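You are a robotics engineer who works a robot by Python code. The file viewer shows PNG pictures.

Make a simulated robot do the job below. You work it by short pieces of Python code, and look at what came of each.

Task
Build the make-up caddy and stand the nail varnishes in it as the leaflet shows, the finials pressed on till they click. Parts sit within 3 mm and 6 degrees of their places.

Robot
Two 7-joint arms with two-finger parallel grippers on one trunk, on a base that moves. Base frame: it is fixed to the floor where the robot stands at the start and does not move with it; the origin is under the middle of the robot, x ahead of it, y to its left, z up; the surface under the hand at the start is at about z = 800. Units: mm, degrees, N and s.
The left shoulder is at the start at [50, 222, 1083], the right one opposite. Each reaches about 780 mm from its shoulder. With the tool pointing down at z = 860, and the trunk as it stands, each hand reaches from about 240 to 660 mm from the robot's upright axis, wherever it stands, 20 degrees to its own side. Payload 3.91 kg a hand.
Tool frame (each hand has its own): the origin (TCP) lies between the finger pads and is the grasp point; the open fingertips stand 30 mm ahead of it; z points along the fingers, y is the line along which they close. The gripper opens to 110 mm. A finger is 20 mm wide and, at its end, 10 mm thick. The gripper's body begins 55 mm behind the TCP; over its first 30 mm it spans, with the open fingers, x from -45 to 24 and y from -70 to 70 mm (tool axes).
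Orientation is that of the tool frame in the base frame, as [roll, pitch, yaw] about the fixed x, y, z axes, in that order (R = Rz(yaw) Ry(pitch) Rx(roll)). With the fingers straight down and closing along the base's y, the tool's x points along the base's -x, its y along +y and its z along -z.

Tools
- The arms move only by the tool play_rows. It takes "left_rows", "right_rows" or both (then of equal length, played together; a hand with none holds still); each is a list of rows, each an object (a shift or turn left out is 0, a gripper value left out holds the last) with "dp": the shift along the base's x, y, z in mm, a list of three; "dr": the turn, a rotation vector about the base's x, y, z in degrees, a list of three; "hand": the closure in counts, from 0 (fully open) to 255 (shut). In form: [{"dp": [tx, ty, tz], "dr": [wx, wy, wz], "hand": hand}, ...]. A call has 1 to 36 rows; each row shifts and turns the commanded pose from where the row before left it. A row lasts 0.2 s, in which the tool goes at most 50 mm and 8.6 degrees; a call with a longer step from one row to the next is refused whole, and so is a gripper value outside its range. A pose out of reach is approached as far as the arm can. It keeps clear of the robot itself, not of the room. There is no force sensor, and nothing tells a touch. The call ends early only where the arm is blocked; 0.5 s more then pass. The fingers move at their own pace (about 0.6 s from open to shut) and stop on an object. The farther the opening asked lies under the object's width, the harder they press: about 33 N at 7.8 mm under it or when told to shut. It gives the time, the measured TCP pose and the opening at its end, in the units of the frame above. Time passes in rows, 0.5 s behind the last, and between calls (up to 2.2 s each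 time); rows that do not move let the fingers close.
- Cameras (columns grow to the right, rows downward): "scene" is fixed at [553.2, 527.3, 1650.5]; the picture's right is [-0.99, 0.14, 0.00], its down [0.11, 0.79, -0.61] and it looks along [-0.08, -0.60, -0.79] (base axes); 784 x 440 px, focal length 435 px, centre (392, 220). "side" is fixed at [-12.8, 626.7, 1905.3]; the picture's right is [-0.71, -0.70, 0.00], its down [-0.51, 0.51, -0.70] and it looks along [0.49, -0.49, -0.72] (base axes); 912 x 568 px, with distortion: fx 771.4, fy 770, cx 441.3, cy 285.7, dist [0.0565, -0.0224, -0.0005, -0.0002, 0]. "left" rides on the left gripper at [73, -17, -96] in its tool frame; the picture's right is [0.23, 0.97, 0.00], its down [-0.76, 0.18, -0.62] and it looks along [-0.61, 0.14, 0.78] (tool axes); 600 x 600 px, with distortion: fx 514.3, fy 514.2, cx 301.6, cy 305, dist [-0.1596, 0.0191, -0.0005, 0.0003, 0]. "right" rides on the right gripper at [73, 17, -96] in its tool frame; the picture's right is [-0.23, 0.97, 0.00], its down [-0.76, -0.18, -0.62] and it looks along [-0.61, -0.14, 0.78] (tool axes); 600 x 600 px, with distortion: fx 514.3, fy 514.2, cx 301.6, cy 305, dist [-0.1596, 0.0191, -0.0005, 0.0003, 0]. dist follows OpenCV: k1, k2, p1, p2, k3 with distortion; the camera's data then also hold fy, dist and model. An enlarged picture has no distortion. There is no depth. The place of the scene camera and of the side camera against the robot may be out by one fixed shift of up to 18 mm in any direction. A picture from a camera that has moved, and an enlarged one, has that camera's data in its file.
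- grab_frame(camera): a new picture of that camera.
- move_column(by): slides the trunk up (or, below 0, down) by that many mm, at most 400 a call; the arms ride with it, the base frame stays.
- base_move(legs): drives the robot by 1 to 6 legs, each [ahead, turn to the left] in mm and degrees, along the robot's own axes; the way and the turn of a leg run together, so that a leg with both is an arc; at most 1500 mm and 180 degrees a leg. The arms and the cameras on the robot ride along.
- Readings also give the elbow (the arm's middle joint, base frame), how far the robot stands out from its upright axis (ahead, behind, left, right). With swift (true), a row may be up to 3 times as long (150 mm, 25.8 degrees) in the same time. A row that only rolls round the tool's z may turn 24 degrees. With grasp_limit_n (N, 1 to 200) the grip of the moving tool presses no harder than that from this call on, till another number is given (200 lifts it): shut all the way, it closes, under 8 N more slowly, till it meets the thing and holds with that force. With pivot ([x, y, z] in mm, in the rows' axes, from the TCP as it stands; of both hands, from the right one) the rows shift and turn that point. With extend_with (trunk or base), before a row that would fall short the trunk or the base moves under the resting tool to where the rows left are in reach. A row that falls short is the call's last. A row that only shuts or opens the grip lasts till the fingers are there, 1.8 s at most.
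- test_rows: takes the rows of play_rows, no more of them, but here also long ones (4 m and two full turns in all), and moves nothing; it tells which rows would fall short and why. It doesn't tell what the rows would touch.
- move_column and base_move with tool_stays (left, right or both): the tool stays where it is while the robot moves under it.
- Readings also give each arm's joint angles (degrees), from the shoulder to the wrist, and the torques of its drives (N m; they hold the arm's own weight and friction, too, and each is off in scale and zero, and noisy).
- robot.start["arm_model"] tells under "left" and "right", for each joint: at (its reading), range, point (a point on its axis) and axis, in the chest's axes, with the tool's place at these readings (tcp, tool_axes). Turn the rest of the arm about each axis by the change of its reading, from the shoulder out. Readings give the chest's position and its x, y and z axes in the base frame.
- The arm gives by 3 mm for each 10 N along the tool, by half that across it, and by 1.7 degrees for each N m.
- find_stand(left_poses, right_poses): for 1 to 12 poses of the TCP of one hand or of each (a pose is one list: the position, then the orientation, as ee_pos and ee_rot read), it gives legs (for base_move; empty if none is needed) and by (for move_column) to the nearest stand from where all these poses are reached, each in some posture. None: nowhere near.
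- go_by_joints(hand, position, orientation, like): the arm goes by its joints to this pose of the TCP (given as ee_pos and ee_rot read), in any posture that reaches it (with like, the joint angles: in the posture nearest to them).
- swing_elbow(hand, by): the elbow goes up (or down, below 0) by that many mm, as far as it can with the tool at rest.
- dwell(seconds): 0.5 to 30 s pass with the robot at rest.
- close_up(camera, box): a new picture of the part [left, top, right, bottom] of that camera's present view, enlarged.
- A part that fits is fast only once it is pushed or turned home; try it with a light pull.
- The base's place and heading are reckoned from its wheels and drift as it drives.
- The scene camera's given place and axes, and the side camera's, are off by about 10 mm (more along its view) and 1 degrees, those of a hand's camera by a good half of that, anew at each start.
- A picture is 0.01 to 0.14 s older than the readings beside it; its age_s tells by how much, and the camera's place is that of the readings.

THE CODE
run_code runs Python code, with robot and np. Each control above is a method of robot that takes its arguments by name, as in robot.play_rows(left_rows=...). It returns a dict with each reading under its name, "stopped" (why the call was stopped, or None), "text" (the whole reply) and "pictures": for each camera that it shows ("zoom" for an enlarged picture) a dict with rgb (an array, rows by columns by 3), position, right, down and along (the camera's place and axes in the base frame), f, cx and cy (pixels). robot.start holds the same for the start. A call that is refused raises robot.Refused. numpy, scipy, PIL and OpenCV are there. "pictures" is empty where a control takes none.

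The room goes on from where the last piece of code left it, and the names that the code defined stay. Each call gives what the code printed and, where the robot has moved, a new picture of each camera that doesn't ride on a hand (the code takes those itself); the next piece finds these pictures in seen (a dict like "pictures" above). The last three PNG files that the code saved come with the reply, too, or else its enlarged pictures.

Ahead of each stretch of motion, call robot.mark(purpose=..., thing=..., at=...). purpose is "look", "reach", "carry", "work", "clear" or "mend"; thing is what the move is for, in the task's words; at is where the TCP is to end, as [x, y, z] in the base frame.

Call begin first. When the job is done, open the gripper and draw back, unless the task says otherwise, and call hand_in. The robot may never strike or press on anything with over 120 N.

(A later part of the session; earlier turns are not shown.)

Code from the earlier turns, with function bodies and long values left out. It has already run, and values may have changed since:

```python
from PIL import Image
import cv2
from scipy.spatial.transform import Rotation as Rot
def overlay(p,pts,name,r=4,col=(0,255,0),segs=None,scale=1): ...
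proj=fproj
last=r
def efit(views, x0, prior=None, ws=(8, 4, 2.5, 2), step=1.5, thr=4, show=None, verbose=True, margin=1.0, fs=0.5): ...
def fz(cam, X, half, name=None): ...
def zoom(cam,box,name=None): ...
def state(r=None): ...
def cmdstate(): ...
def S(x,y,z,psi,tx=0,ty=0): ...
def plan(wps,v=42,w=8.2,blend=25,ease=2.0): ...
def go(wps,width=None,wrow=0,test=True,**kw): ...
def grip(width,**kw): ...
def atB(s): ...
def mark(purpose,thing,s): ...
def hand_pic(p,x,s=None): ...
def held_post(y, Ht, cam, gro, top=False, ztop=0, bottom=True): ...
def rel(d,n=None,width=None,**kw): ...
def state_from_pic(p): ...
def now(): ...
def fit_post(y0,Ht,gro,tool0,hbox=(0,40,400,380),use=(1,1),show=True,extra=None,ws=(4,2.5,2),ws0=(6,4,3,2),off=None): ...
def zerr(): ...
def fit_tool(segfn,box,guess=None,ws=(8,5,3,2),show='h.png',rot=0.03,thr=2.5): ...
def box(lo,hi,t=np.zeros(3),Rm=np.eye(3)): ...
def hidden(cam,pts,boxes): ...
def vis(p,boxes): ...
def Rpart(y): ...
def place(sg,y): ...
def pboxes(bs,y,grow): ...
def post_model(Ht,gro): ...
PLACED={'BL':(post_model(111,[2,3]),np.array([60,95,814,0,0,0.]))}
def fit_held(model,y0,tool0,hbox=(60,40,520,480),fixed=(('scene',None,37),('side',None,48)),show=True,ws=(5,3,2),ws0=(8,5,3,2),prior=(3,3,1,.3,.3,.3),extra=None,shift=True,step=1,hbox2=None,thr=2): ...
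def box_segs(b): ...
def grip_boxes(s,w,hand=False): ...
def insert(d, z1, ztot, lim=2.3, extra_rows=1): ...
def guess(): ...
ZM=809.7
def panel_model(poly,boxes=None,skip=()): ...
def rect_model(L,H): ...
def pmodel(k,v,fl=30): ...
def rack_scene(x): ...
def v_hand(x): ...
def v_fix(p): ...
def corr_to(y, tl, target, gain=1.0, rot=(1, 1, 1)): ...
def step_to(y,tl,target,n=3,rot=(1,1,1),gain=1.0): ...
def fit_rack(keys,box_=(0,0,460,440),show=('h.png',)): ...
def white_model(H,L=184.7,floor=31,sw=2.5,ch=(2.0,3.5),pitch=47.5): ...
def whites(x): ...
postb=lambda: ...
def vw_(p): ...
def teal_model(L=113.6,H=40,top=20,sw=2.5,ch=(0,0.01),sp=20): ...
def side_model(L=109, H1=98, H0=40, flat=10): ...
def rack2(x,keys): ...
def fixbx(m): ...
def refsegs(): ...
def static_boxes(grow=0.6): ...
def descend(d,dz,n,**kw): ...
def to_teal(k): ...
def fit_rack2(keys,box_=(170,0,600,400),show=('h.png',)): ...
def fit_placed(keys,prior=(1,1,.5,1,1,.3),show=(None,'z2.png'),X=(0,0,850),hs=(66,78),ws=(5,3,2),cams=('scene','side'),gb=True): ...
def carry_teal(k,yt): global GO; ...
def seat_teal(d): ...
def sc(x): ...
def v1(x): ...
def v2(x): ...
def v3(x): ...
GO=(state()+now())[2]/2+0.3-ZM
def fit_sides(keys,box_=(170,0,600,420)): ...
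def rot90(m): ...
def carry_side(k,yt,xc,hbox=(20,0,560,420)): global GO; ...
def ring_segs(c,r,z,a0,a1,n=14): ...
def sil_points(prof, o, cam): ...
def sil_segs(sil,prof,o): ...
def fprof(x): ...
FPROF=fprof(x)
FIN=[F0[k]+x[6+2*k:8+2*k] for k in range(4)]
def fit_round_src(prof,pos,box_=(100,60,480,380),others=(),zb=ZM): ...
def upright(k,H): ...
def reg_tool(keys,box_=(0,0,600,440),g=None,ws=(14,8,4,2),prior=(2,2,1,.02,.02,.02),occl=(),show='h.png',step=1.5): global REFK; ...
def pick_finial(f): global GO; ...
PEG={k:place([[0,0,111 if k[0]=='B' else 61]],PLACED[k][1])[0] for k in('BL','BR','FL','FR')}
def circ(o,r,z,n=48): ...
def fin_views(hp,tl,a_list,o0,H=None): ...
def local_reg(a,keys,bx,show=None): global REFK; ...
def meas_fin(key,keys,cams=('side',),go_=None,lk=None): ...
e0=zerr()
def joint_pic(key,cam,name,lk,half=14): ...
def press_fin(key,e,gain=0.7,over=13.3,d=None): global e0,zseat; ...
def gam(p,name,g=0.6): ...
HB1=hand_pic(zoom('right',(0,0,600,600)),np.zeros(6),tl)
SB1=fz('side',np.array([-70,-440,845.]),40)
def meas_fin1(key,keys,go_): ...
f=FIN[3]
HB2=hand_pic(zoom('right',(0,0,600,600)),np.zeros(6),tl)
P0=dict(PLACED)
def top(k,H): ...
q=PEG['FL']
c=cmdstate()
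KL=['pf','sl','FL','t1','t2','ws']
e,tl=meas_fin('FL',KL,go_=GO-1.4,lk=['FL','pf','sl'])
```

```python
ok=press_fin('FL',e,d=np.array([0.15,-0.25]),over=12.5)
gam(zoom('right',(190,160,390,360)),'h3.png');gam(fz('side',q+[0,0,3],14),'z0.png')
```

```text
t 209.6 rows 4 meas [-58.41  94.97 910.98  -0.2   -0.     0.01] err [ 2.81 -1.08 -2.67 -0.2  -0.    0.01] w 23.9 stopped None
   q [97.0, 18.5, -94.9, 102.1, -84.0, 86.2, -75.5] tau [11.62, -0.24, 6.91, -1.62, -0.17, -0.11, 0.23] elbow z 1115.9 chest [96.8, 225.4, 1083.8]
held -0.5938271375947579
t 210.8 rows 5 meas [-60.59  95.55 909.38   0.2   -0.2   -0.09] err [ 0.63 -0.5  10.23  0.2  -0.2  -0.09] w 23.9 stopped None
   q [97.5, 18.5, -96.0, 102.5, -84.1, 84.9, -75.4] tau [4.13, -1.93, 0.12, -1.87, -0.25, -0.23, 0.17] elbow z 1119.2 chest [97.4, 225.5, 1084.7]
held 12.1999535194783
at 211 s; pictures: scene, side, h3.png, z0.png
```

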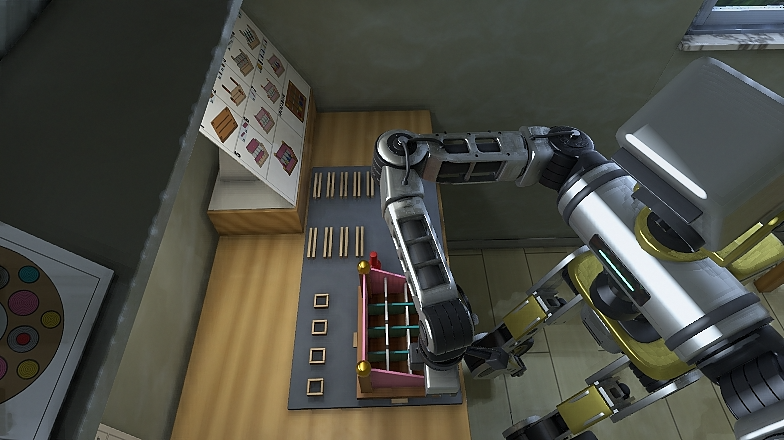

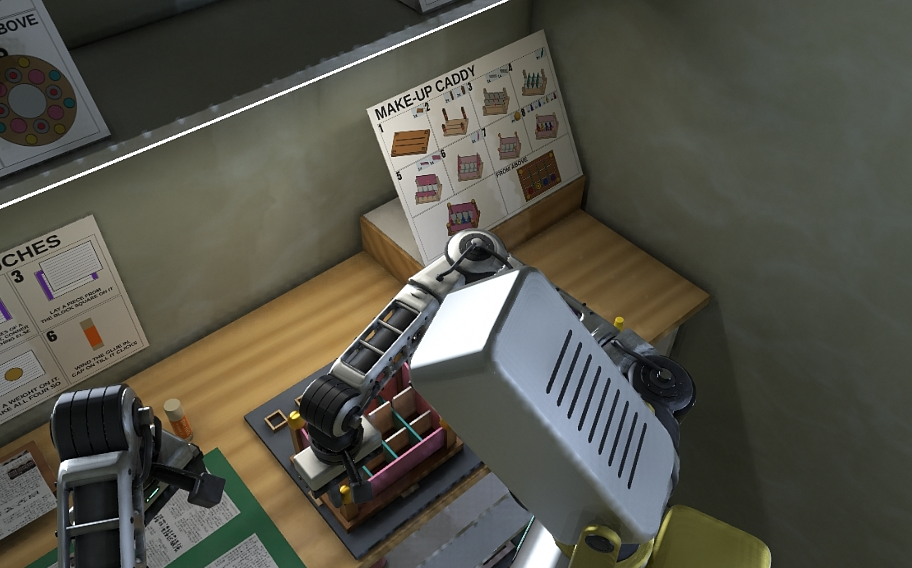

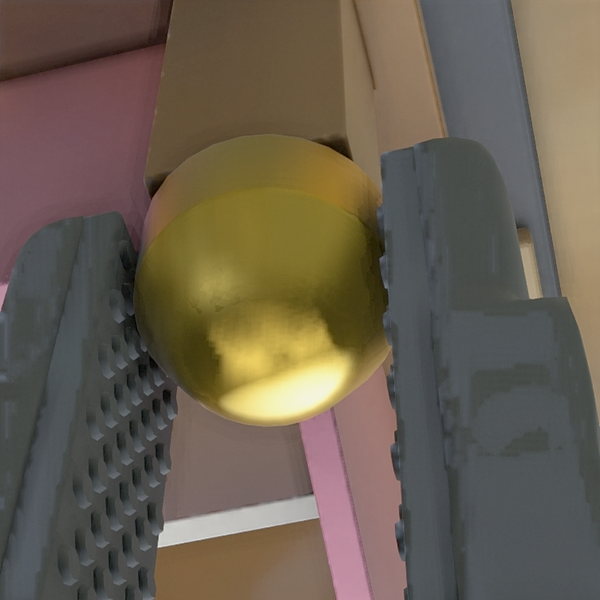

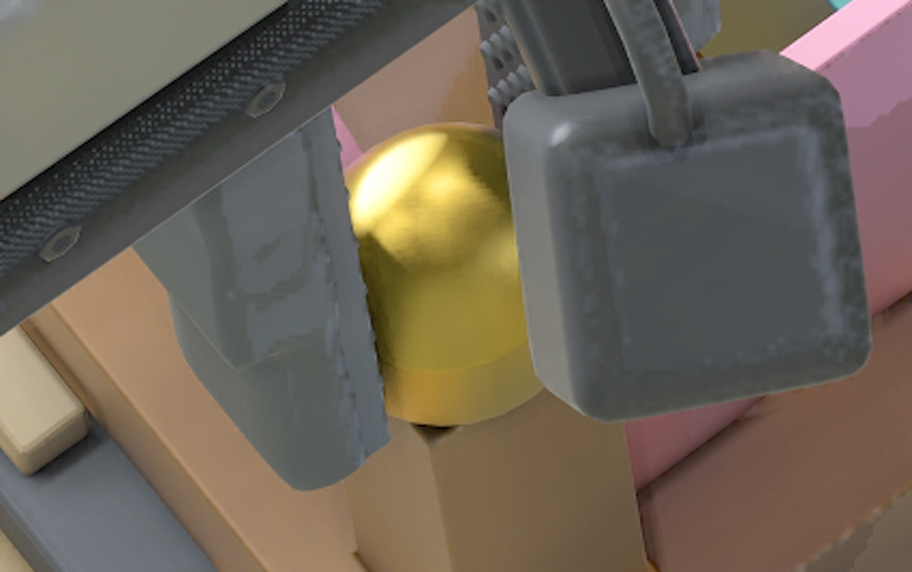

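```python
rel([0,0,12.2+2.6],n=4);print('held',zerr()-e0)
gam(fz('side',q+[0,0,3],14),'z1.png');gam(zoom('right',(190,160,390,360)),'h1.png')
Image.fromarray(np.hstack([np.array(Image.open('h3.png')),np.array(Image.open('h1.png'))])).save('h4.png')
Image.fromarray(np.vstack([np.array(Image.open('z0.png'))[220:570],np.array(Image.open('z1.png'))[220:570]])).save('z2.png')
```

```text
t 211.9 rows 4 meas [-59.34  95.18 911.98  -0.3    0.1    0.11] err [ 1.88 -0.87 -1.97 -0.3   0.1   0.11] w 23.9 stopped None
   q [97.9, 18.4, -95.6, 102.2, -83.3, 85.6, -75.5] tau [12.38, -1.18, 7.3, -2.57, -0.03, 0.04, 0.16] elbow z 1119.9 chest [97.9, 224.9, 1084.0]
held 0.30466975653007466
at 212 s; pictures: scene, side, h1.png, h4.png, z2.png
```

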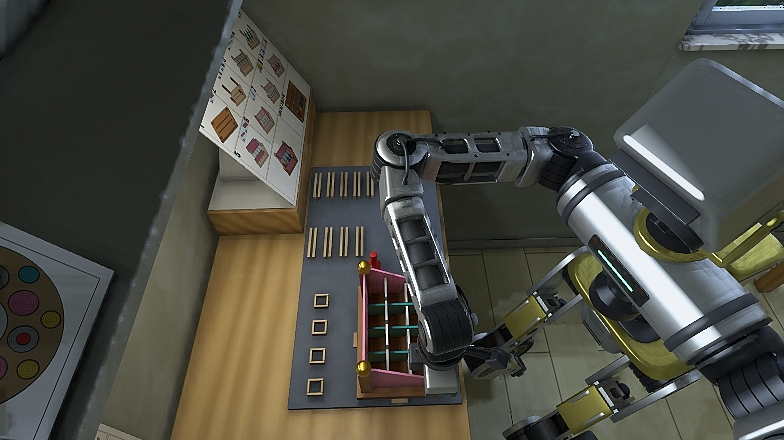

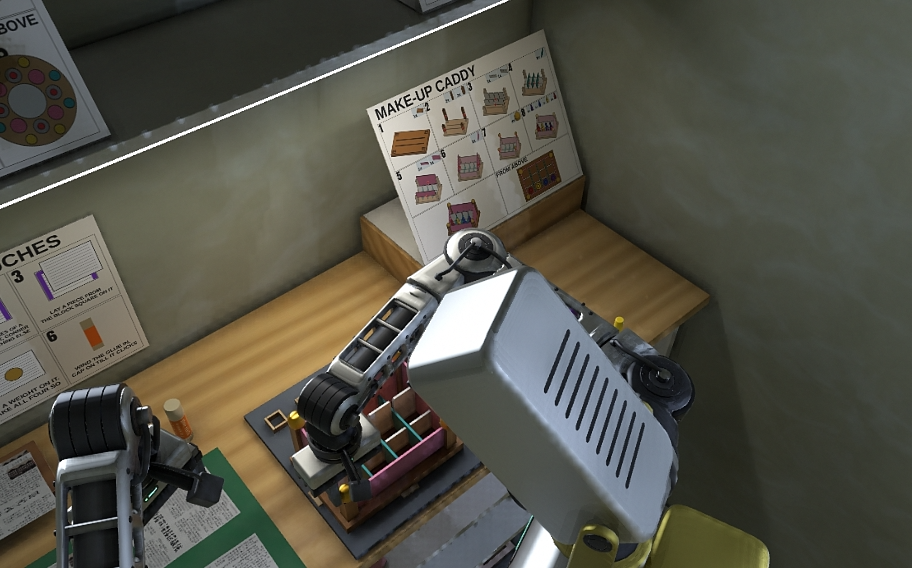

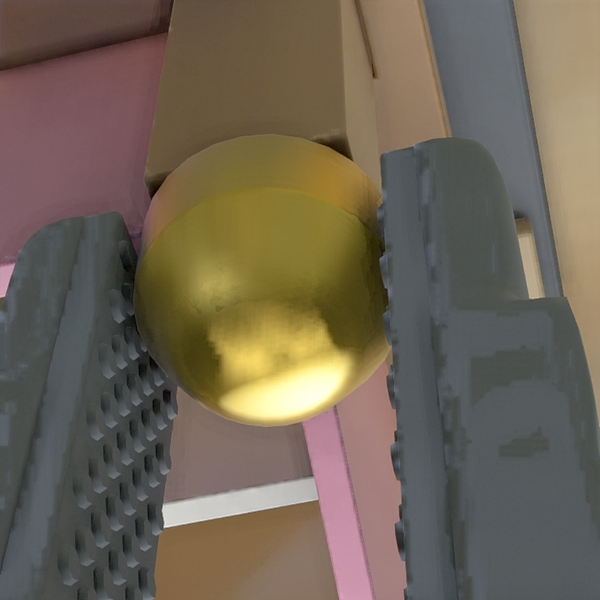

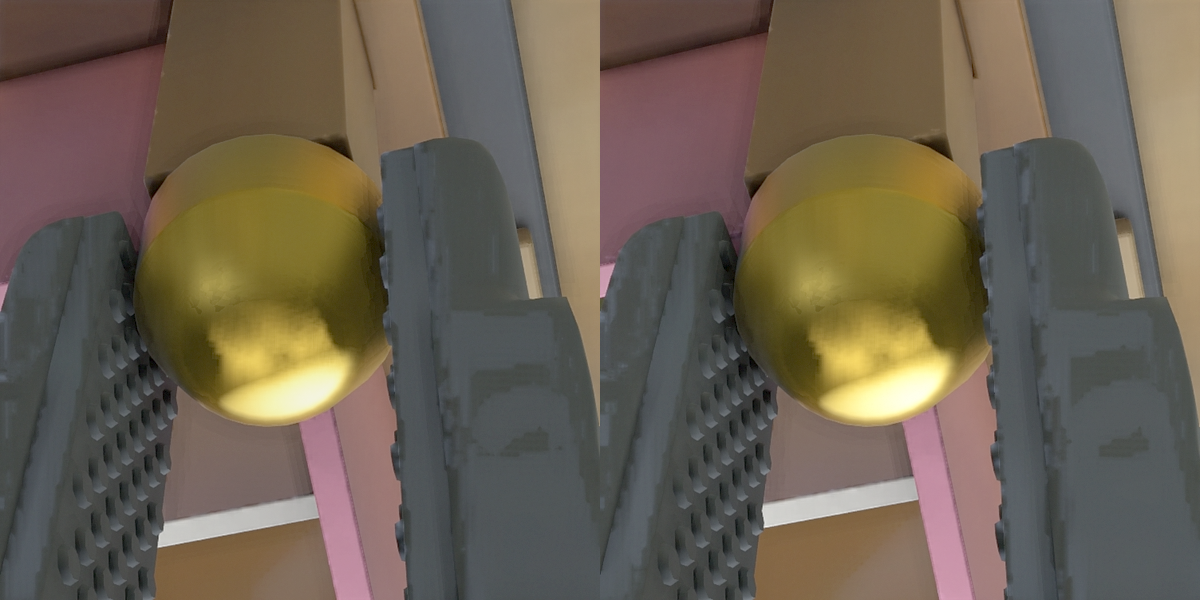

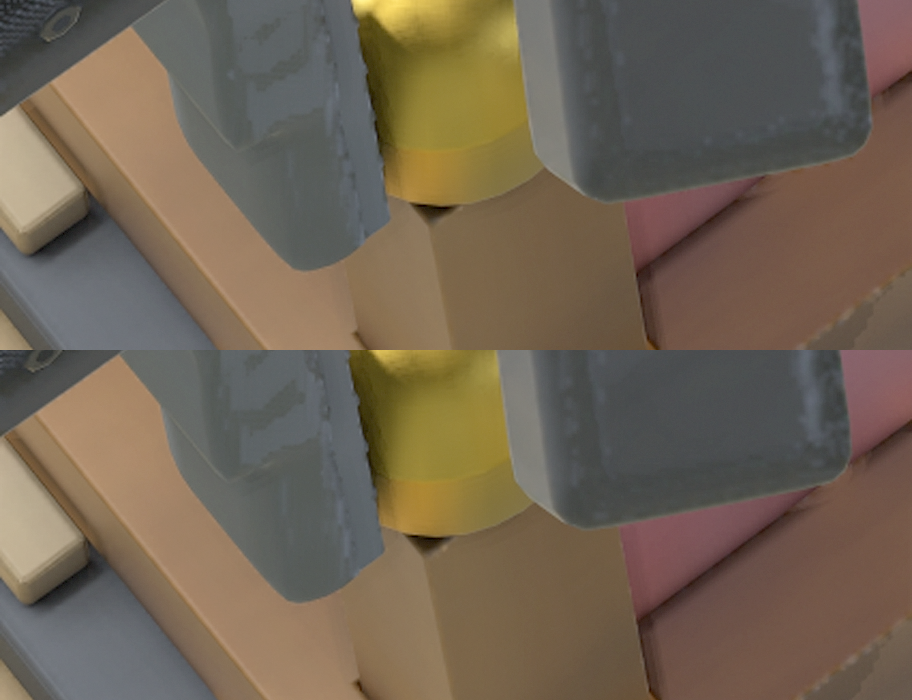

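```python
zoom('side',(505,85,590,145),'z0.png');zoom('side',(500,143,580,205),'z1.png');zoom('side',(430,190,500,240),'z2.png')
```

```text
at 212 s; pictures: z0.png, z1.png, z2.png
```

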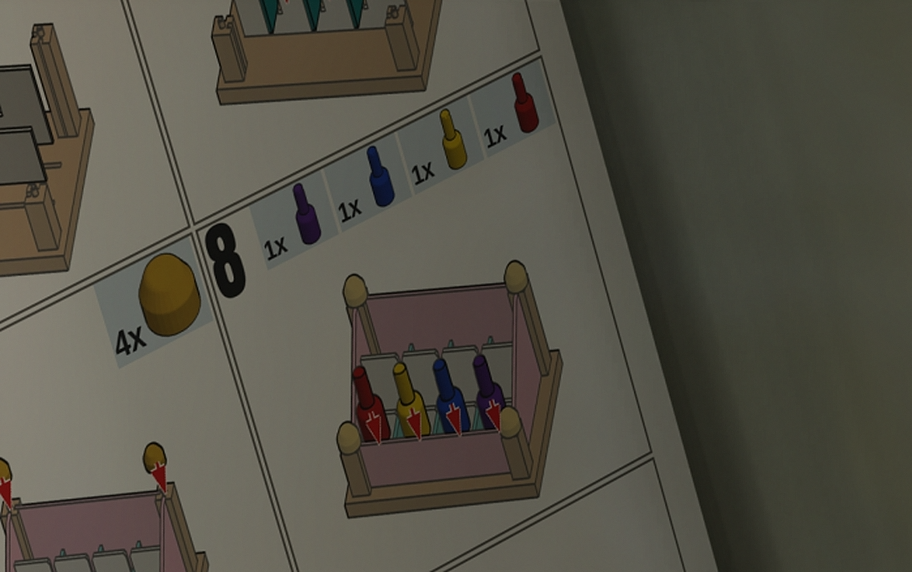

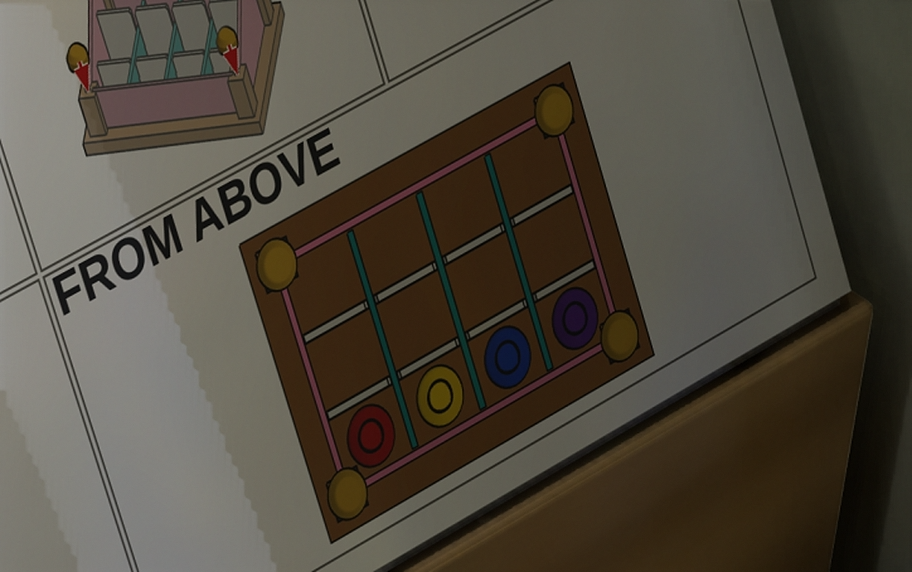

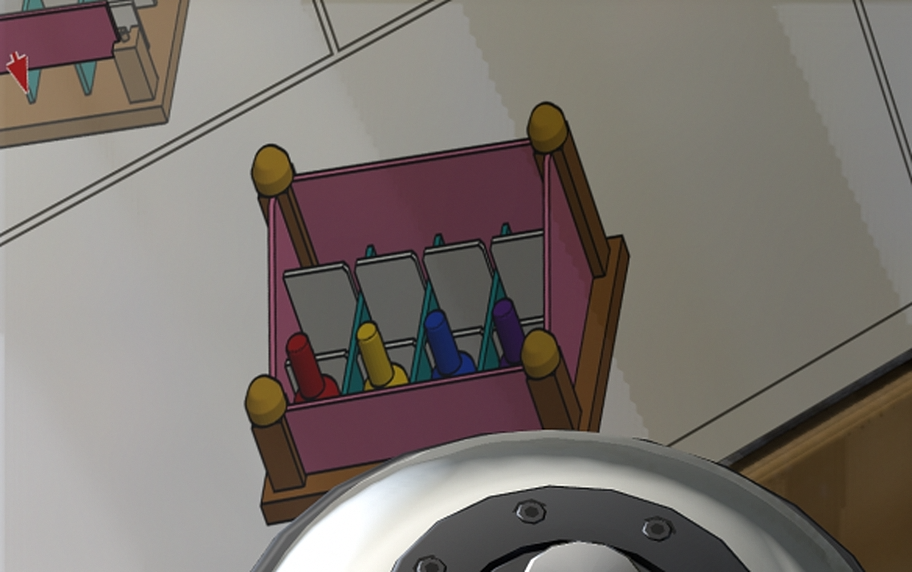

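```python
H_,_=cv2.findHomography(np.float32([[278,264],[553,110],[619,336],[347,493]]),np.float32([[60,95],[60,-95],[-60,-95],[-60,95]]))
print(cv2.perspectiveTransform(np.float32([[[371,435],[440,396],[508,357],[574,319]]]),H_))
# bottle as body of revolution: silhouette from pieces
def bot_segs(o,cp,pr):
    rb,hb,hs,rc0,rc1,H,rs=pr;o=np.array(o,float);d=(cp-o)[:2];D=np.linalg.norm(d);dv=d/D;sd=np.array([-dv[1],dv[0]]);sg=[]
    def tang(r,z,s_): k=min(r/D,.99);return np.r_[o[:2]+r*(k*dv+s_*np.sqrt(1-k*k)*sd),o[2]+z]
    def arc(r,z,a0,a1,n=12):
        t=np.radians(np.linspace(a0,a1,n+1));P_=np.c_[o[0]+r*(np.cos(t)*dv[0]+np.sin(t)*sd[0]),o[1]+r*(np.cos(t)*dv[1]+np.sin(t)*sd[1]),np.full(n+1,o[2]+z)];return list(zip(P_[:-1],P_[1:]))
    for s_ in(1,-1):
        sg+=[(tang(rb,2,s_),tang(rb,hb-1,s_)),(tang(rc0,hs+9,s_),tang(rc1,H-2,s_))]
    sg+=arc(rb,0.5,-70,70)+arc(rc1,H-0.5,100,260)+arc(rb,hb,-70,70)
    return np.array(sg)
BOT={'red':np.array([44.6,-153.]),'blue':np.array([-34.,-291]),'purple':np.array([-24.,-418]),'yellow':np.array([-94.,-455])}
pr0=np.array([15,36,42,7.8,7.5,77,7.])
b=dict(HB1);b['rgb']=np.clip((b['rgb']/255.)**0.7*255,0,255).astype(np.uint8)
overlay(b,None,'h0.png',segs=[s for k in('red','blue') for s in bot_segs(np.r_[BOT[k],ZM],b['position'],pr0)],scale=1.5)
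overlay(SB1,None,'z1.png',segs=[s for k in('yellow','purple') for s in bot_segs(np.r_[BOT[k],ZM],np.array(SB1['position']),pr0)])
SC1=fz('scene',np.array([-40,-400,840.]),40)
overlay(SC1,None,'z2.png',segs=[s for k in BOT for s in bot_segs(np.r_[BOT[k],ZM],np.array(SC1['position']),pr0)])
```

```text
[[[-40.14  70.72]
  [-40.42  23.14]
  [-40.45 -24.28]
  [-40.41 -70.72]]]
at 212 s; pictures: h0.png, z1.png, z2.png
```

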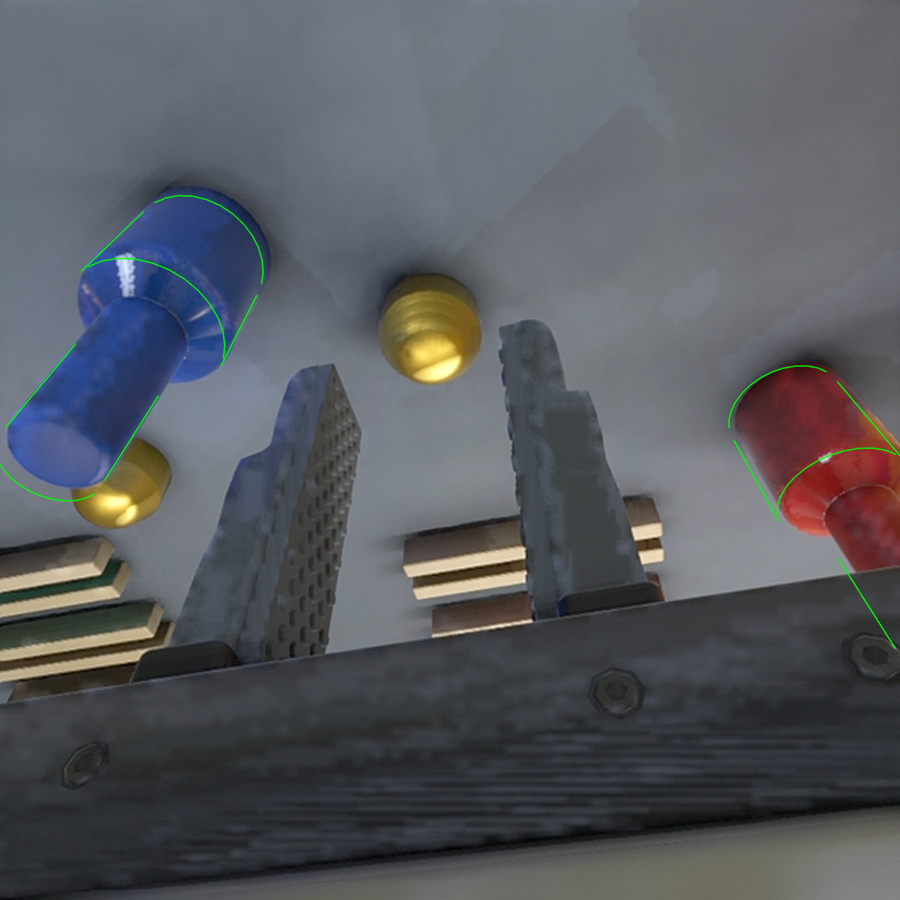

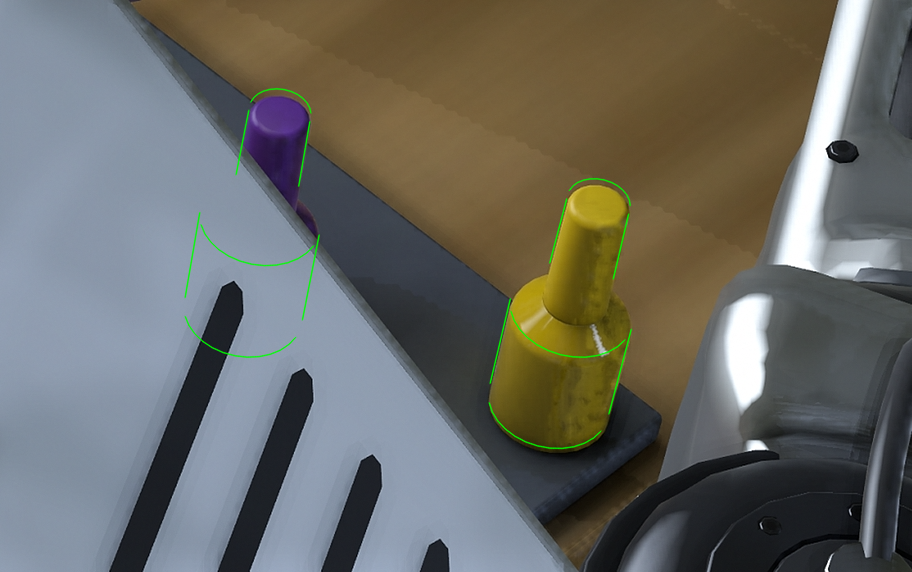

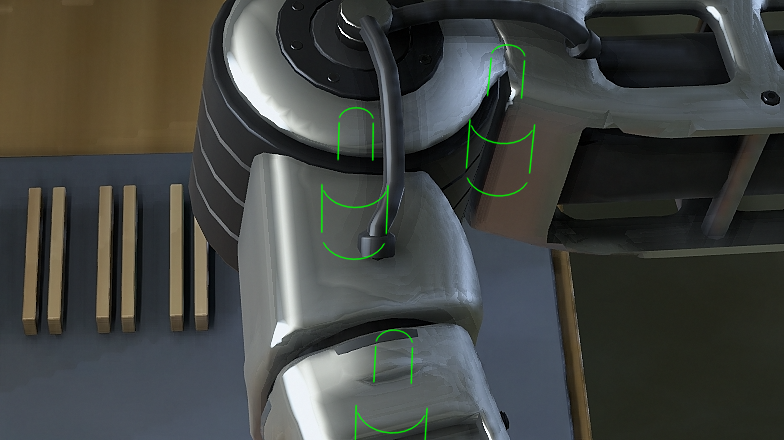

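```python
names=list(BOT);print([ (n,globals()[n]['rgb'].shape,np.round(globals()[n]['position'])) for n in('zEp','zGp','pa','pb')])
pr0=np.array([15,36,42,7.8,7.2,75,7.])
def bv(p,ks,occ=()):
    cp=np.array(p['position']);pv=vis(p,list(occ)) if occ else p
    def v(x):
        pr=pr0+np.r_[x[8],x[9],0,x[10],x[11],x[12],0]
        return pv,np.concatenate([bot_segs(np.r_[BOT[k]+x[2*names.index(k):2*names.index(k)+2],ZM],cp,pr) for k in ks])
    return v
T1=np.array([-6.02,-242.06,869.38,0,0,0]);T2=np.array([19.72,-341.7,871.44,0,0,0])
vs=[bv(HB1,['blue','red'],grip_boxes(T1,34.8,True)),bv(SB1,['yellow']),bv(HB2,['blue','purple'],grip_boxes(T2,34.8,True))]
for n in('zEp','zGp','pa','pb'):
    p=globals()[n];u=proj(p,np.array([np.r_[BOT[k],840] for k in names]));print(n,np.round(u).tolist())
x=efit(vs,np.zeros(13),prior=[2]*8+[.5,1,.5,.5,1.5],ws=(10,6,3,2),step=0.7,margin=0.1,thr=2,show=['h0.png','z1.png','h1.png'])
```

```text
[('zEp', (572, 912, 3), array([-569.,  348., 1886.])), ('zGp', (440, 784, 3), array([  18.,  321., 1649.])), ('pa', (440, 784, 3), array([  18.,  321., 1649.])), ('pb', (440, 784, 3), array([  18.,  321., 1649.]))]
zEp [[245.0, 513.0], [535.0, 470.0], [683.0, 344.0], [821.0, 384.0]]
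zGp [[417.0, 382.0], [515.0, 228.0], [495.0, 110.0], [574.0, 77.0]]
pa [[565.0, 348.0], [706.0, 127.0], [678.0, -44.0], [791.0, -92.0]]
pb [[576.0, 713.0], [759.0, 426.0], [722.0, 205.0], [869.0, 142.0]]
fit [-0.43  1.6  -1.08  1.69 -1.37  1.69 -1.01  1.05 -0.03 -1.63  0.02  0.28  0.76] | 395/492 0.31 240/303 0.17 145/187 0.21
at 212 s; pictures: h0.png, z1.png, h1.png
```

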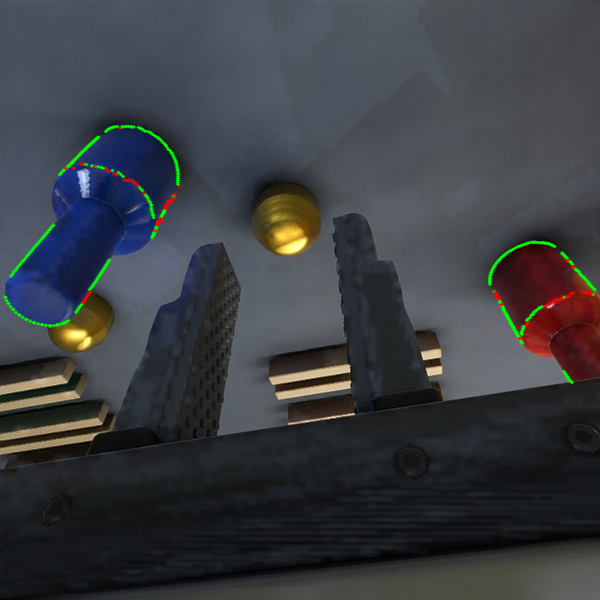

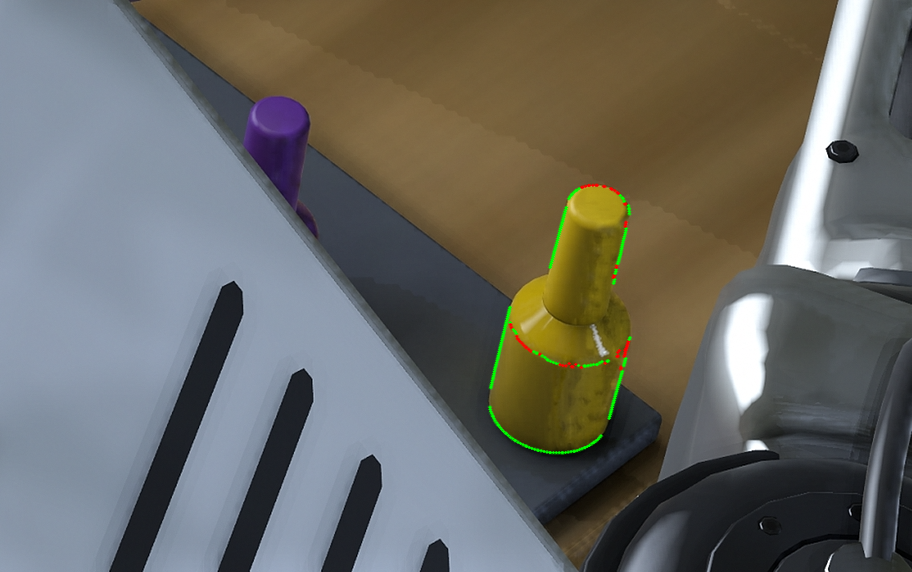

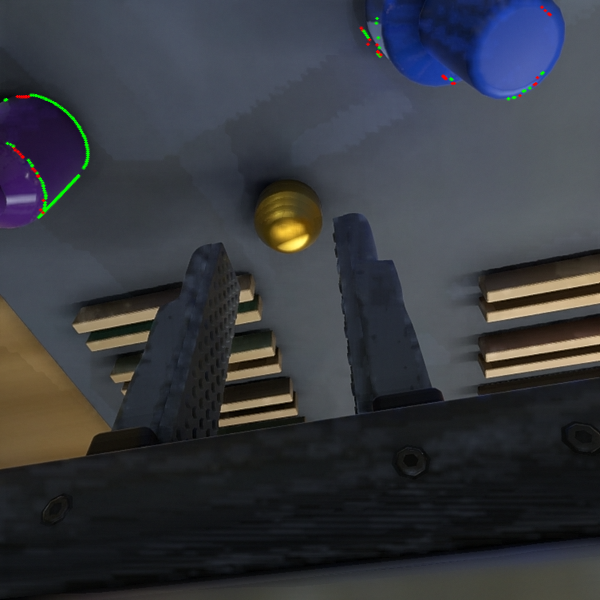

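```python
BPR=pr0+np.r_[x[8],x[9],0,x[10],x[11],x[12],0]
for i,k in enumerate(names): BOT[k]=BOT[k]+x[2*i:2*i+2]
print(BPR,BOT)
CELL={'red':np.array([-40,71.25]),'yellow':np.array([-40,23.75]),'blue':np.array([-40,-23.75]),'purple':np.array([-40,-71.25])}
def rev_pts(o,prof,dz=3):
    P_=[];t=np.radians(np.arange(0,360,15))
    for (r0,z0),(r1,z1) in zip(prof[:-1],prof[1:]):
        n=max(2,int(np.hypot(r1-r0,z1-z0)/dz)+1)
        for r,z in zip(np.linspace(r0,r1,n),np.linspace(z0,z1,n)): P_.append(np.c_[o[0]+r*np.cos(t),o[1]+r*np.sin(t),np.full(len(t),o[2]+z)])
    return np.concatenate(P_)
BPROF=[(15,0),(15,35),(7.8,41),(7.5,76),(0,76)]
def seg_pts(sg): return np.concatenate([np.linspace(a,b,max(2,int(np.linalg.norm(b-a)/2))) for a,b in sg])
WHERE={k:np.r_[v,ZM] for k,v in BOT.items()}
def obstacles(skip=()):
    O={k:seg_pts(place(m['sg'],y)) for k,(m,y) in PLACED.items()}
    for k,qq in PEG.items(): O['fin'+k]=rev_pts(qq+[0,0,1],FPROF)
    for k,o in WHERE.items(): O[k]=rev_pts(o,BPROF)
    return {k:v for k,v in O.items() if k not in skip}
def bdist(P_,b):
    c,Rm,h=b;d=np.abs((P_-c)@Rm)-h;return np.linalg.norm(np.maximum(d,0),axis=1)+np.minimum(d.max(1),0)
def clearance(st,w,skip=(),held=None,start=None):
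    O=obstacles(skip);st=np.array(([start] if start is not None else [])+list(st));ss=np.concatenate([np.linspace(a,b,6) for a,b in zip(st[:-1],st[1:])]) if len(st)>1 else st;res={}
    for s in ss:
        B=grip_boxes(s,w)
        for k,P_ in O.items():
            d=min(bdist(P_,b).min() for b in B)
            if held is not None:
                zz=P_[:,2]-(s[2]-held);rr=np.linalg.norm(P_[:,:2]-s[:2],axis=1)-np.interp(zz,[0,35,41,76],[15,15,7.8,7.5])
                d=min(d,np.hypot(np.maximum(rr,0),np.maximum(np.maximum(-zz,zz-76),0)).min())
            if k not in res or d<res[k][0]: res[k]=(round(float(d),1),np.round(s[[0,1,2,5]]).tolist())
    print(sorted([(v[0],k,v[1]) for k,v in res.items()])[:5])
for k,psi in(('red',-70),('yellow',-80),('blue',-90),('purple',-110)):
    clearance([S(*CELL[k],911,psi)],24,skip=[k])
    clearance([S(*BOT[k],895.7,psi)],30,skip=[k])
```

```text
[14.97 34.37 42.    7.82  7.48 75.76  7.  ] {'red': array([  44.17, -151.4 ]), 'blue': array([ -35.08, -289.31]), 'purple': array([ -25.37, -416.31]), 'yellow': array([ -95.01, -453.95])}
[(3.6, 'sl', [-40.0, 71.0, 911.0, -70.0]), (4.8, 'pf', [-40.0, 71.0, 911.0, -70.0]), (6.2, 'finFL', [-40.0, 71.0, 911.0, -70.0]), (9.1, 'FL', [-40.0, 71.0, 911.0, -70.0]), (10.8, 'ws', [-40.0, 71.0, 911.0, -70.0])]
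[(17.5, 'finBR', [44.0, -151.0, 896.0, -70.0]), (23.5, 'BR', [44.0, -151.0, 896.0, -70.0]), (35.0, 'sr', [44.0, -151.0, 896.0, -70.0]), (38.8, 'pb', [44.0, -151.0, 896.0, -70.0]), (53.4, 'wt', [44.0, -151.0, 896.0, -70.0])]
[(4.8, 'pf', [-40.0, 24.0, 911.0, -80.0]), (10.8, 'ws', [-40.0, 24.0, 911.0, -80.0]), (13.2, 't1', [-40.0, 24.0, 911.0, -80.0]), (14.1, 't2', [-40.0, 24.0, 911.0, -80.0]), (28.6, 'wt', [-40.0, 24.0, 911.0, -80.0])]
[(38.6, 'purple', [-95.0, -454.0, 896.0, -80.0]), (126.7, 'blue', [-95.0, -454.0, 896.0, -80.0]), (254.3, 'red', [-95.0, -454.0, 896.0, -80.0]), (271.7, 'finFR', [-95.0, -454.0, 896.0, -80.0]), (278.4, 'FR', [-95.0, -454.0, 896.0, -80.0])]
[(4.8, 'pf', [-40.0, -24.0, 911.0, -90.0]), (10.8, 'ws', [-40.0, -24.0, 911.0, -90.0]), (15.6, 't2', [-40.0, -24.0, 911.0, -90.0]), (16.1, 't3', [-40.0, -24.0, 911.0, -90.0]), (30.1, 'wt', [-40.0, -24.0, 911.0, -90.0])]
[(103.1, 'purple', [-35.0, -289.0, 896.0, -90.0]), (117.1, 'red', [-35.0, -289.0, 896.0, -90.0]), (120.1, 'finBR', [-35.0, -289.0, 896.0, -90.0]), (126.3, 'BR', [-35.0, -289.0, 896.0, -90.0]), (130.4, 'sr', [-35.0, -289.0, 896.0, -90.0])]
[(3.7, 'sr', [-40.0, -71.0, 911.0, -110.0]), (4.8, 'pf', [-40.0, -71.0, 911.0, -110.0]), (5.9, 'finFR', [-40.0, -71.0, 911.0, -110.0]), (9.0, 'FR', [-40.0, -71.0, 911.0, -110.0]), (10.8, 'ws', [-40.0, -71.0, 911.0, -110.0])]
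[(44.8, 'yellow', [-25.0, -416.0, 896.0, -110.0]), (95.5, 'blue', [-25.0, -416.0, 896.0, -110.0]), (203.8, 'red', [-25.0, -416.0, 896.0, -110.0]), (229.3, 'finBR', [-25.0, -416.0, 896.0, -110.0]), (233.9, 'BR', [-25.0, -416.0, 896.0, -110.0])]
at 212 s; pictures: none, as the robot has not moved
```

```python
rel([0,0,-5],n=2);print('held',zerr()-e0)
c=cmdstate();mark('clear','finial',np.r_[c[:2],955]);grip(32)
b=BOT['red'];mark('reach','red nail varnish',np.r_[b,897.7])
wps=[S(c[0],c[1],962,0),S(-18,-105,975,-52),S(b[0]-10,b[1],972,-70),S(b[0]-1.5,b[1]+0.5,950,-70),S(b[0]-1.5,b[1]+0.5,927,-70)]
st=plan(wps,blend=15);clearance(st,32,skip=['finFL'],start=cmdstate());print(len(st))
go(wps,blend=15)
zoom('right',(0,0,600,600),'h0.png')
```

```text
t 212.5 rows 2 meas [-58.73  95.14 908.48  -0.3    0.2    0.21] err [ 2.49 -0.91 -0.47 -0.3   0.2   0.21] w 23.9 stopped None
   q [97.5, 18.4, -95.9, 102.0, -83.6, 85.3, -75.8] tau [10.57, -0.04, 6.12, -2.54, -0.46, -0.17, 0.12] elbow z 1121.9 chest [97.6, 224.8, 1084.3]
held 1.8870455257292633
t 213.1 rows 1 meas [-57.66  95.46 905.68  -0.3    0.2    0.11] err [ 3.56 -0.59 -3.27 -0.3   0.2   0.11] w 31.6 stopped None
   q [97.3, 18.4, -96.0, 101.9, -83.7, 85.2, -76.0] tau [11.82, -0.29, 6.91, -2.0, -0.15, -0.05, 0.24] elbow z 1117.3 chest [97.9, 224.9, 1084.1]
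[(2.7, 'pf', [-61.0, 96.0, 909.0, 0.0]), (5.6, 'FL', [-61.0, 96.0, 909.0, 0.0]), (12.3, 'red', [43.0, -151.0, 927.0, -70.0]), (14.1, 'sl', [-61.0, 96.0, 909.0, 0.0]), (18.2, 'finBR', [21.0, -139.0, 972.0, -65.0])]
13
t 216.2 rows 13 meas [  44.15 -151.91  925.78   -0.04    0.09  -69.49] err [ 1.47 -1.01 -1.22 -0.04  0.09  0.51] w 31.6 stopped None
   q [102.6, 65.3, -98.8, 113.7, -84.0, 90.4, -41.0] tau [8.96, -1.88, 6.97, -1.68, -0.13, -0.08, 0.19] elbow z 1112.2 chest [97.7, 225.2, 1083.4]
at 216 s; pictures: scene, side, h0.png
```

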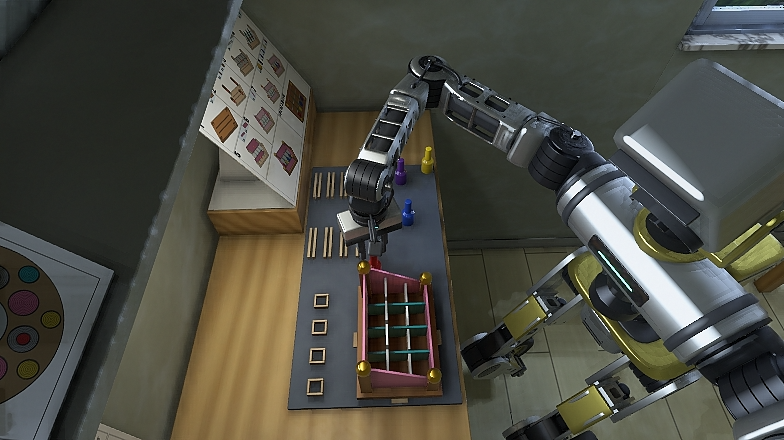

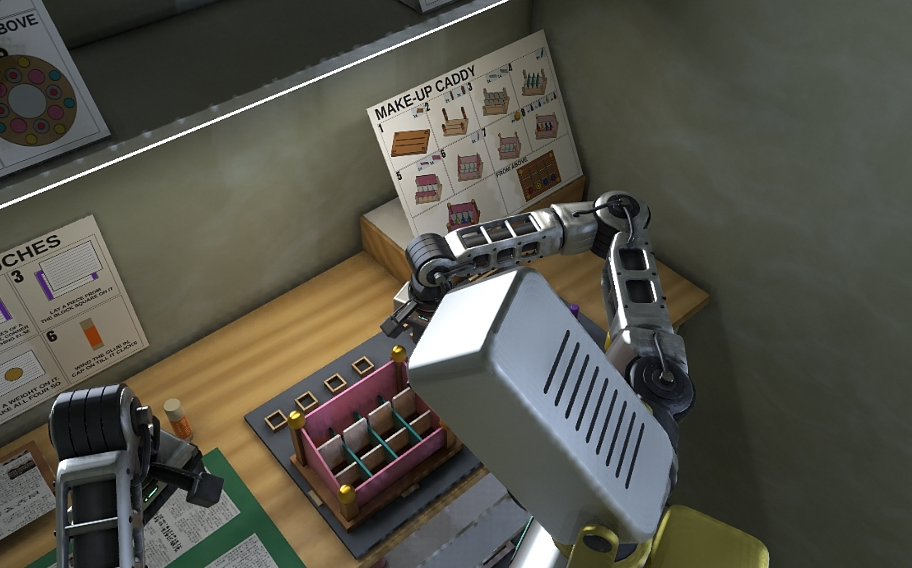

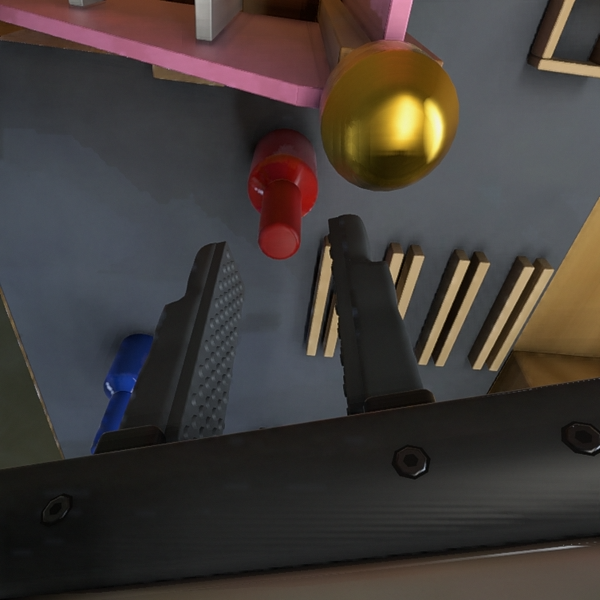

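```python
def bot_src(k,box_=(150,70,420,340),show='h.png'):
    s0=guess();hz=zoom('right',box_);cp=hand_pic(hz,np.zeros(6),s0)['position'];sg=bot_segs(np.r_[BOT[k],ZM],cp,BPR)
    x=efit([lambda x:(vis(hand_pic(hz,np.r_[x,0,0,0],s0),grip_boxes(s0,last['right_width'],True)),sg)],np.zeros(3),prior=[3,3,.5],ws=(16,9,5,3),step=0.7,margin=0.1,thr=2,show=[show],fs=1)
    tl=s0+np.r_[x,0,0,0];print('tool',tl,'tool-cmd',tl-cmdstate(),'bottle-tool',BOT[k]-tl[:2]);return tl
tl=bot_src('red')
```

```text
fit [ 1.26  0.8  -0.47] | 231/310 0.52
tool [  45.97 -150.26  925.72    0.      0.    -70.  ] tool-cmd [ 3.3   0.64 -1.28  0.    0.    0.  ] bottle-tool [-1.8  -1.14]
at 216 s; pictures: h.png
```

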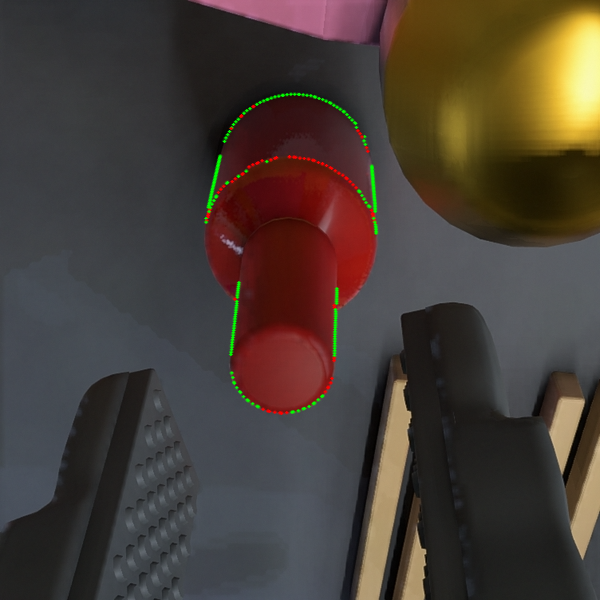

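```python
def pick_bot(k,gain=0.8):
    global GB
    d=BOT[k]-tl[:2];rel(np.r_[gain*d,897.7-tl[2]],v=20);grip(0)
    GB=(state()+now())[2]/2+0.2-ZM;print('GB',GB)
pick_bot('red')
k='red';t_=CELL[k];mark('carry','red nail varnish',np.r_[t_,825+GB]);c=cmdstate()
wps=[S(c[0],c[1],950,-70),S(-25,-146,1008,-70),S(-40,-60,1008,-70),S(t_[0]-2,t_[1]+0.3,1006,-70),S(t_[0]-2,t_[1]+0.3,975,-70)]
st=plan(wps,blend=14);clearance(st,16,skip=[k],held=GB,start=cmdstate());print(len(st))
go(wps,blend=14)
zoom('right',(0,0,600,600),'h0.png');fz('side',np.r_[t_,900],45,'z1.png');fz('scene',np.r_[t_,900],34,'z2.png')
```

```text
t 217.3 rows 3 meas [  44.25 -152.91  898.78   -0.04    0.09  -69.49] err [ 3.02 -1.1  -0.2  -0.04  0.09  0.51] w 31.6 stopped None
   q [99.2, 65.5, -100.2, 114.1, -87.1, 86.9, -40.9] tau [9.34, -1.72, 7.07, -1.5, -0.06, -0.04, 0.24] elbow z 1101.1 chest [97.7, 225.2, 1083.4]
t 217.8 rows 1 meas [  43.95 -152.94  898.88   -0.1     0.28  -69.89] err [ 2.72 -1.13 -0.1  -0.1   0.28  0.11] w 14.2 stopped None
   q [99.2, 65.5, -100.2, 114.1, -87.1, 86.9, -40.6] tau [8.85, -1.89, 7.1, -1.58, -0.15, -0.04, 0.17] elbow z 1101.1 chest [97.7, 225.2, 1083.4]
GB 88.98424466951587
[(2.6, 'finFL', [-42.0, 72.0, 975.0, -70.0]), (10.1, 'FL', [-42.0, 72.0, 975.0, -70.0]), (10.1, 'sl', [-42.0, 72.0, 975.0, -70.0]), (10.8, 'pf', [-42.0, 72.0, 975.0, -70.0]), (17.6, 'ws', [-42.0, 72.0, 975.0, -70.0])]
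11
t 220.4 rows 11 meas [-39.62  71.64 972.48  -0.01   0.32 -69.89] err [ 2.38  0.09 -2.52 -0.01  0.32  0.11] w 14.2 stopped None
   q [107.6, 23.4, -95.8, 102.0, -73.7, 88.0, -11.3] tau [12.48, -0.29, 7.71, -2.92, -0.09, -0.07, 0.22] elbow z 1165.0 chest [97.7, 225.2, 1083.1]
at 220 s; pictures: scene, side, h0.png, z1.png, z2.png
```

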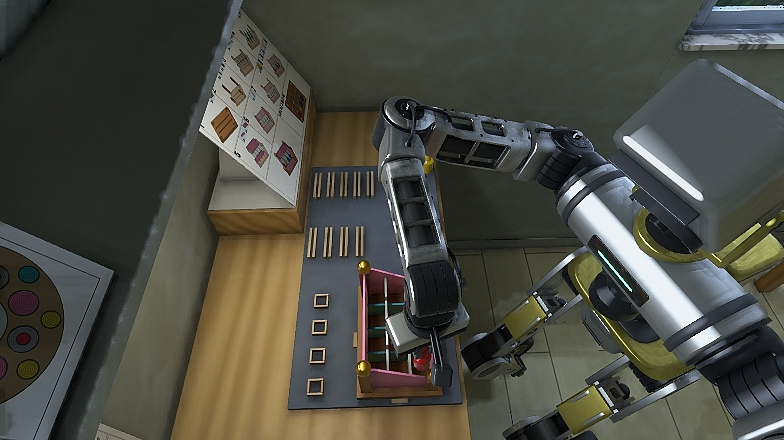

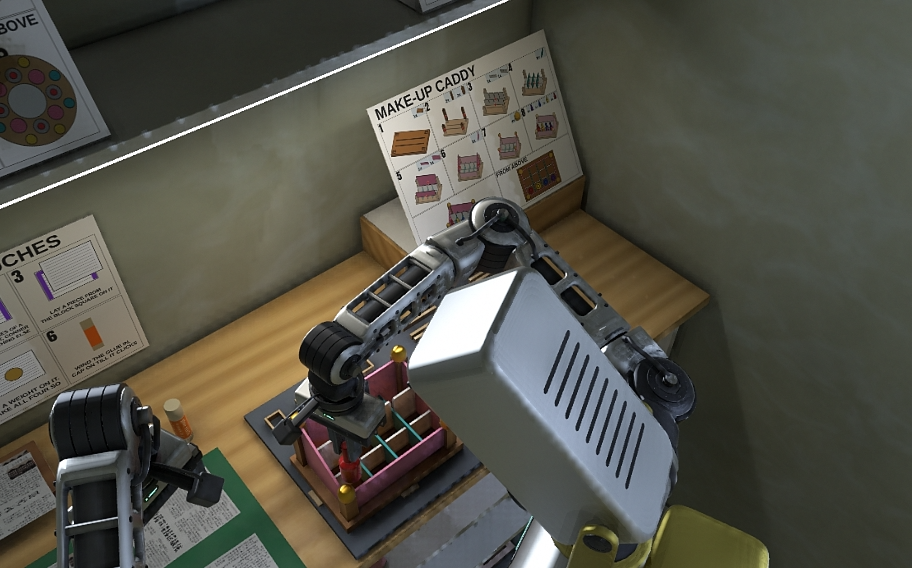

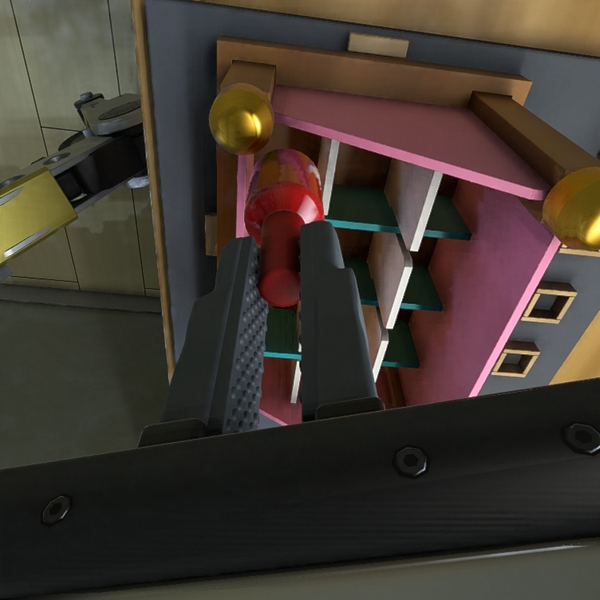

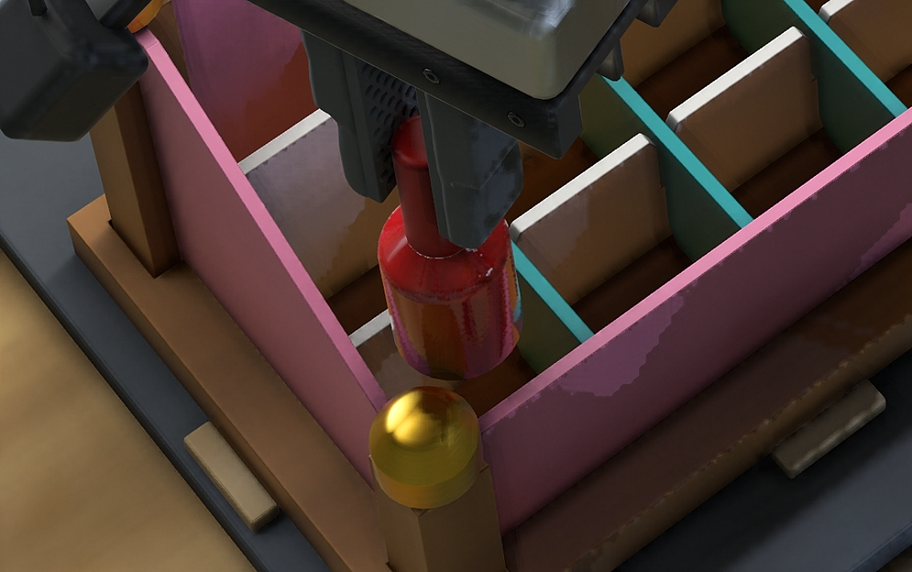

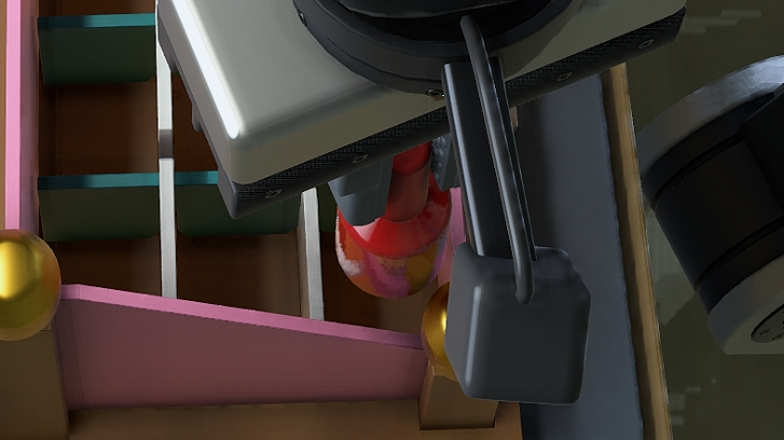

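```python
def fin_boxes(): return [box(qq+[-12,-12,0],qq+[12,12,24]) for qq in PEG.values()]
def bot_boxes(skip=()): return [b_ for k,o in WHERE.items() if k not in skip for b_ in(box(o+[-14,-14,0],o+[14,14,38]),box(o+[-8,-8,38],o+[8,8,77]))]
def bot_view(p,o0,occ):
    cp=np.array(p['position']);pv=vis(p,occ);s0=bot_segs(o0,cp,BPR)-o0
    def v(x): return pv,Rot.from_rotvec([x[3],x[4],0],degrees=True).apply(s0.reshape(-1,3)).reshape(-1,2,3)+x[:3]
    return v
def meas_bot(k,keys,cams=('side','scene'),tl_=None):
    g=guess();o0=np.r_[g[:2],g[2]-GB];bb=[box(o0+[-17,-17,-2],o0+[17,17,78])]
    tl=reg_tool(keys,occl=bb+fin_boxes()+bot_boxes([k]),show='h0.png') if tl_ is None else tl_
    o0=np.r_[tl[:2],tl[2]-GB];w=last['right_width'];oc=static_boxes()+fin_boxes()+bot_boxes([k])
    hp=hand_pic(zoom('right',(170,110,400,340)),np.zeros(6),tl)
    vs=[bot_view(hp,o0,oc+grip_boxes(tl,w,True))]+[bot_view(fz(c_,o0+[0,0,30],40 if c_=='side' else 28),o0,oc+grip_boxes(tl,w,False)) for c_ in cams]
    x=efit(vs,np.r_[o0,0,0],prior=[2,2,.7,1.5,1.5],ws=(10,6,3,2),step=0.6,margin=0.1,thr=2.5,show=['h1.png','z1.png','z2.png'],fs=1)
    print('base-cell',x[:2]-CELL[k],'height',x[2]-825,'tilt',x[3:],'base-tool',x[:3]-tl[:3]);return x,tl
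KR=['pf','sl','ws','wt','t1','t2','pb']
xb,tl=meas_bot('red',KR)
```

```text
fit [-0.7   0.27  0.55 -0.06  0.01  0.11] | 1007/1025 0.20
tool [-39.61  72.96 973.33  -0.06   0.01 -69.89] tool-cmd [ 2.39  1.41 -1.67 -0.06  0.01  0.11]
fit [-40.28  72.2  884.59  -0.63   0.23] | 145/214 0.75 186/228 0.36 70/106 0.82
base-cell [-0.28  0.95] height 59.5900640013175 tilt [-0.63  0.23] base-tool [ -0.67  -0.76 -88.74]
at 220 s; pictures: h1.png, z1.png, z2.png
```

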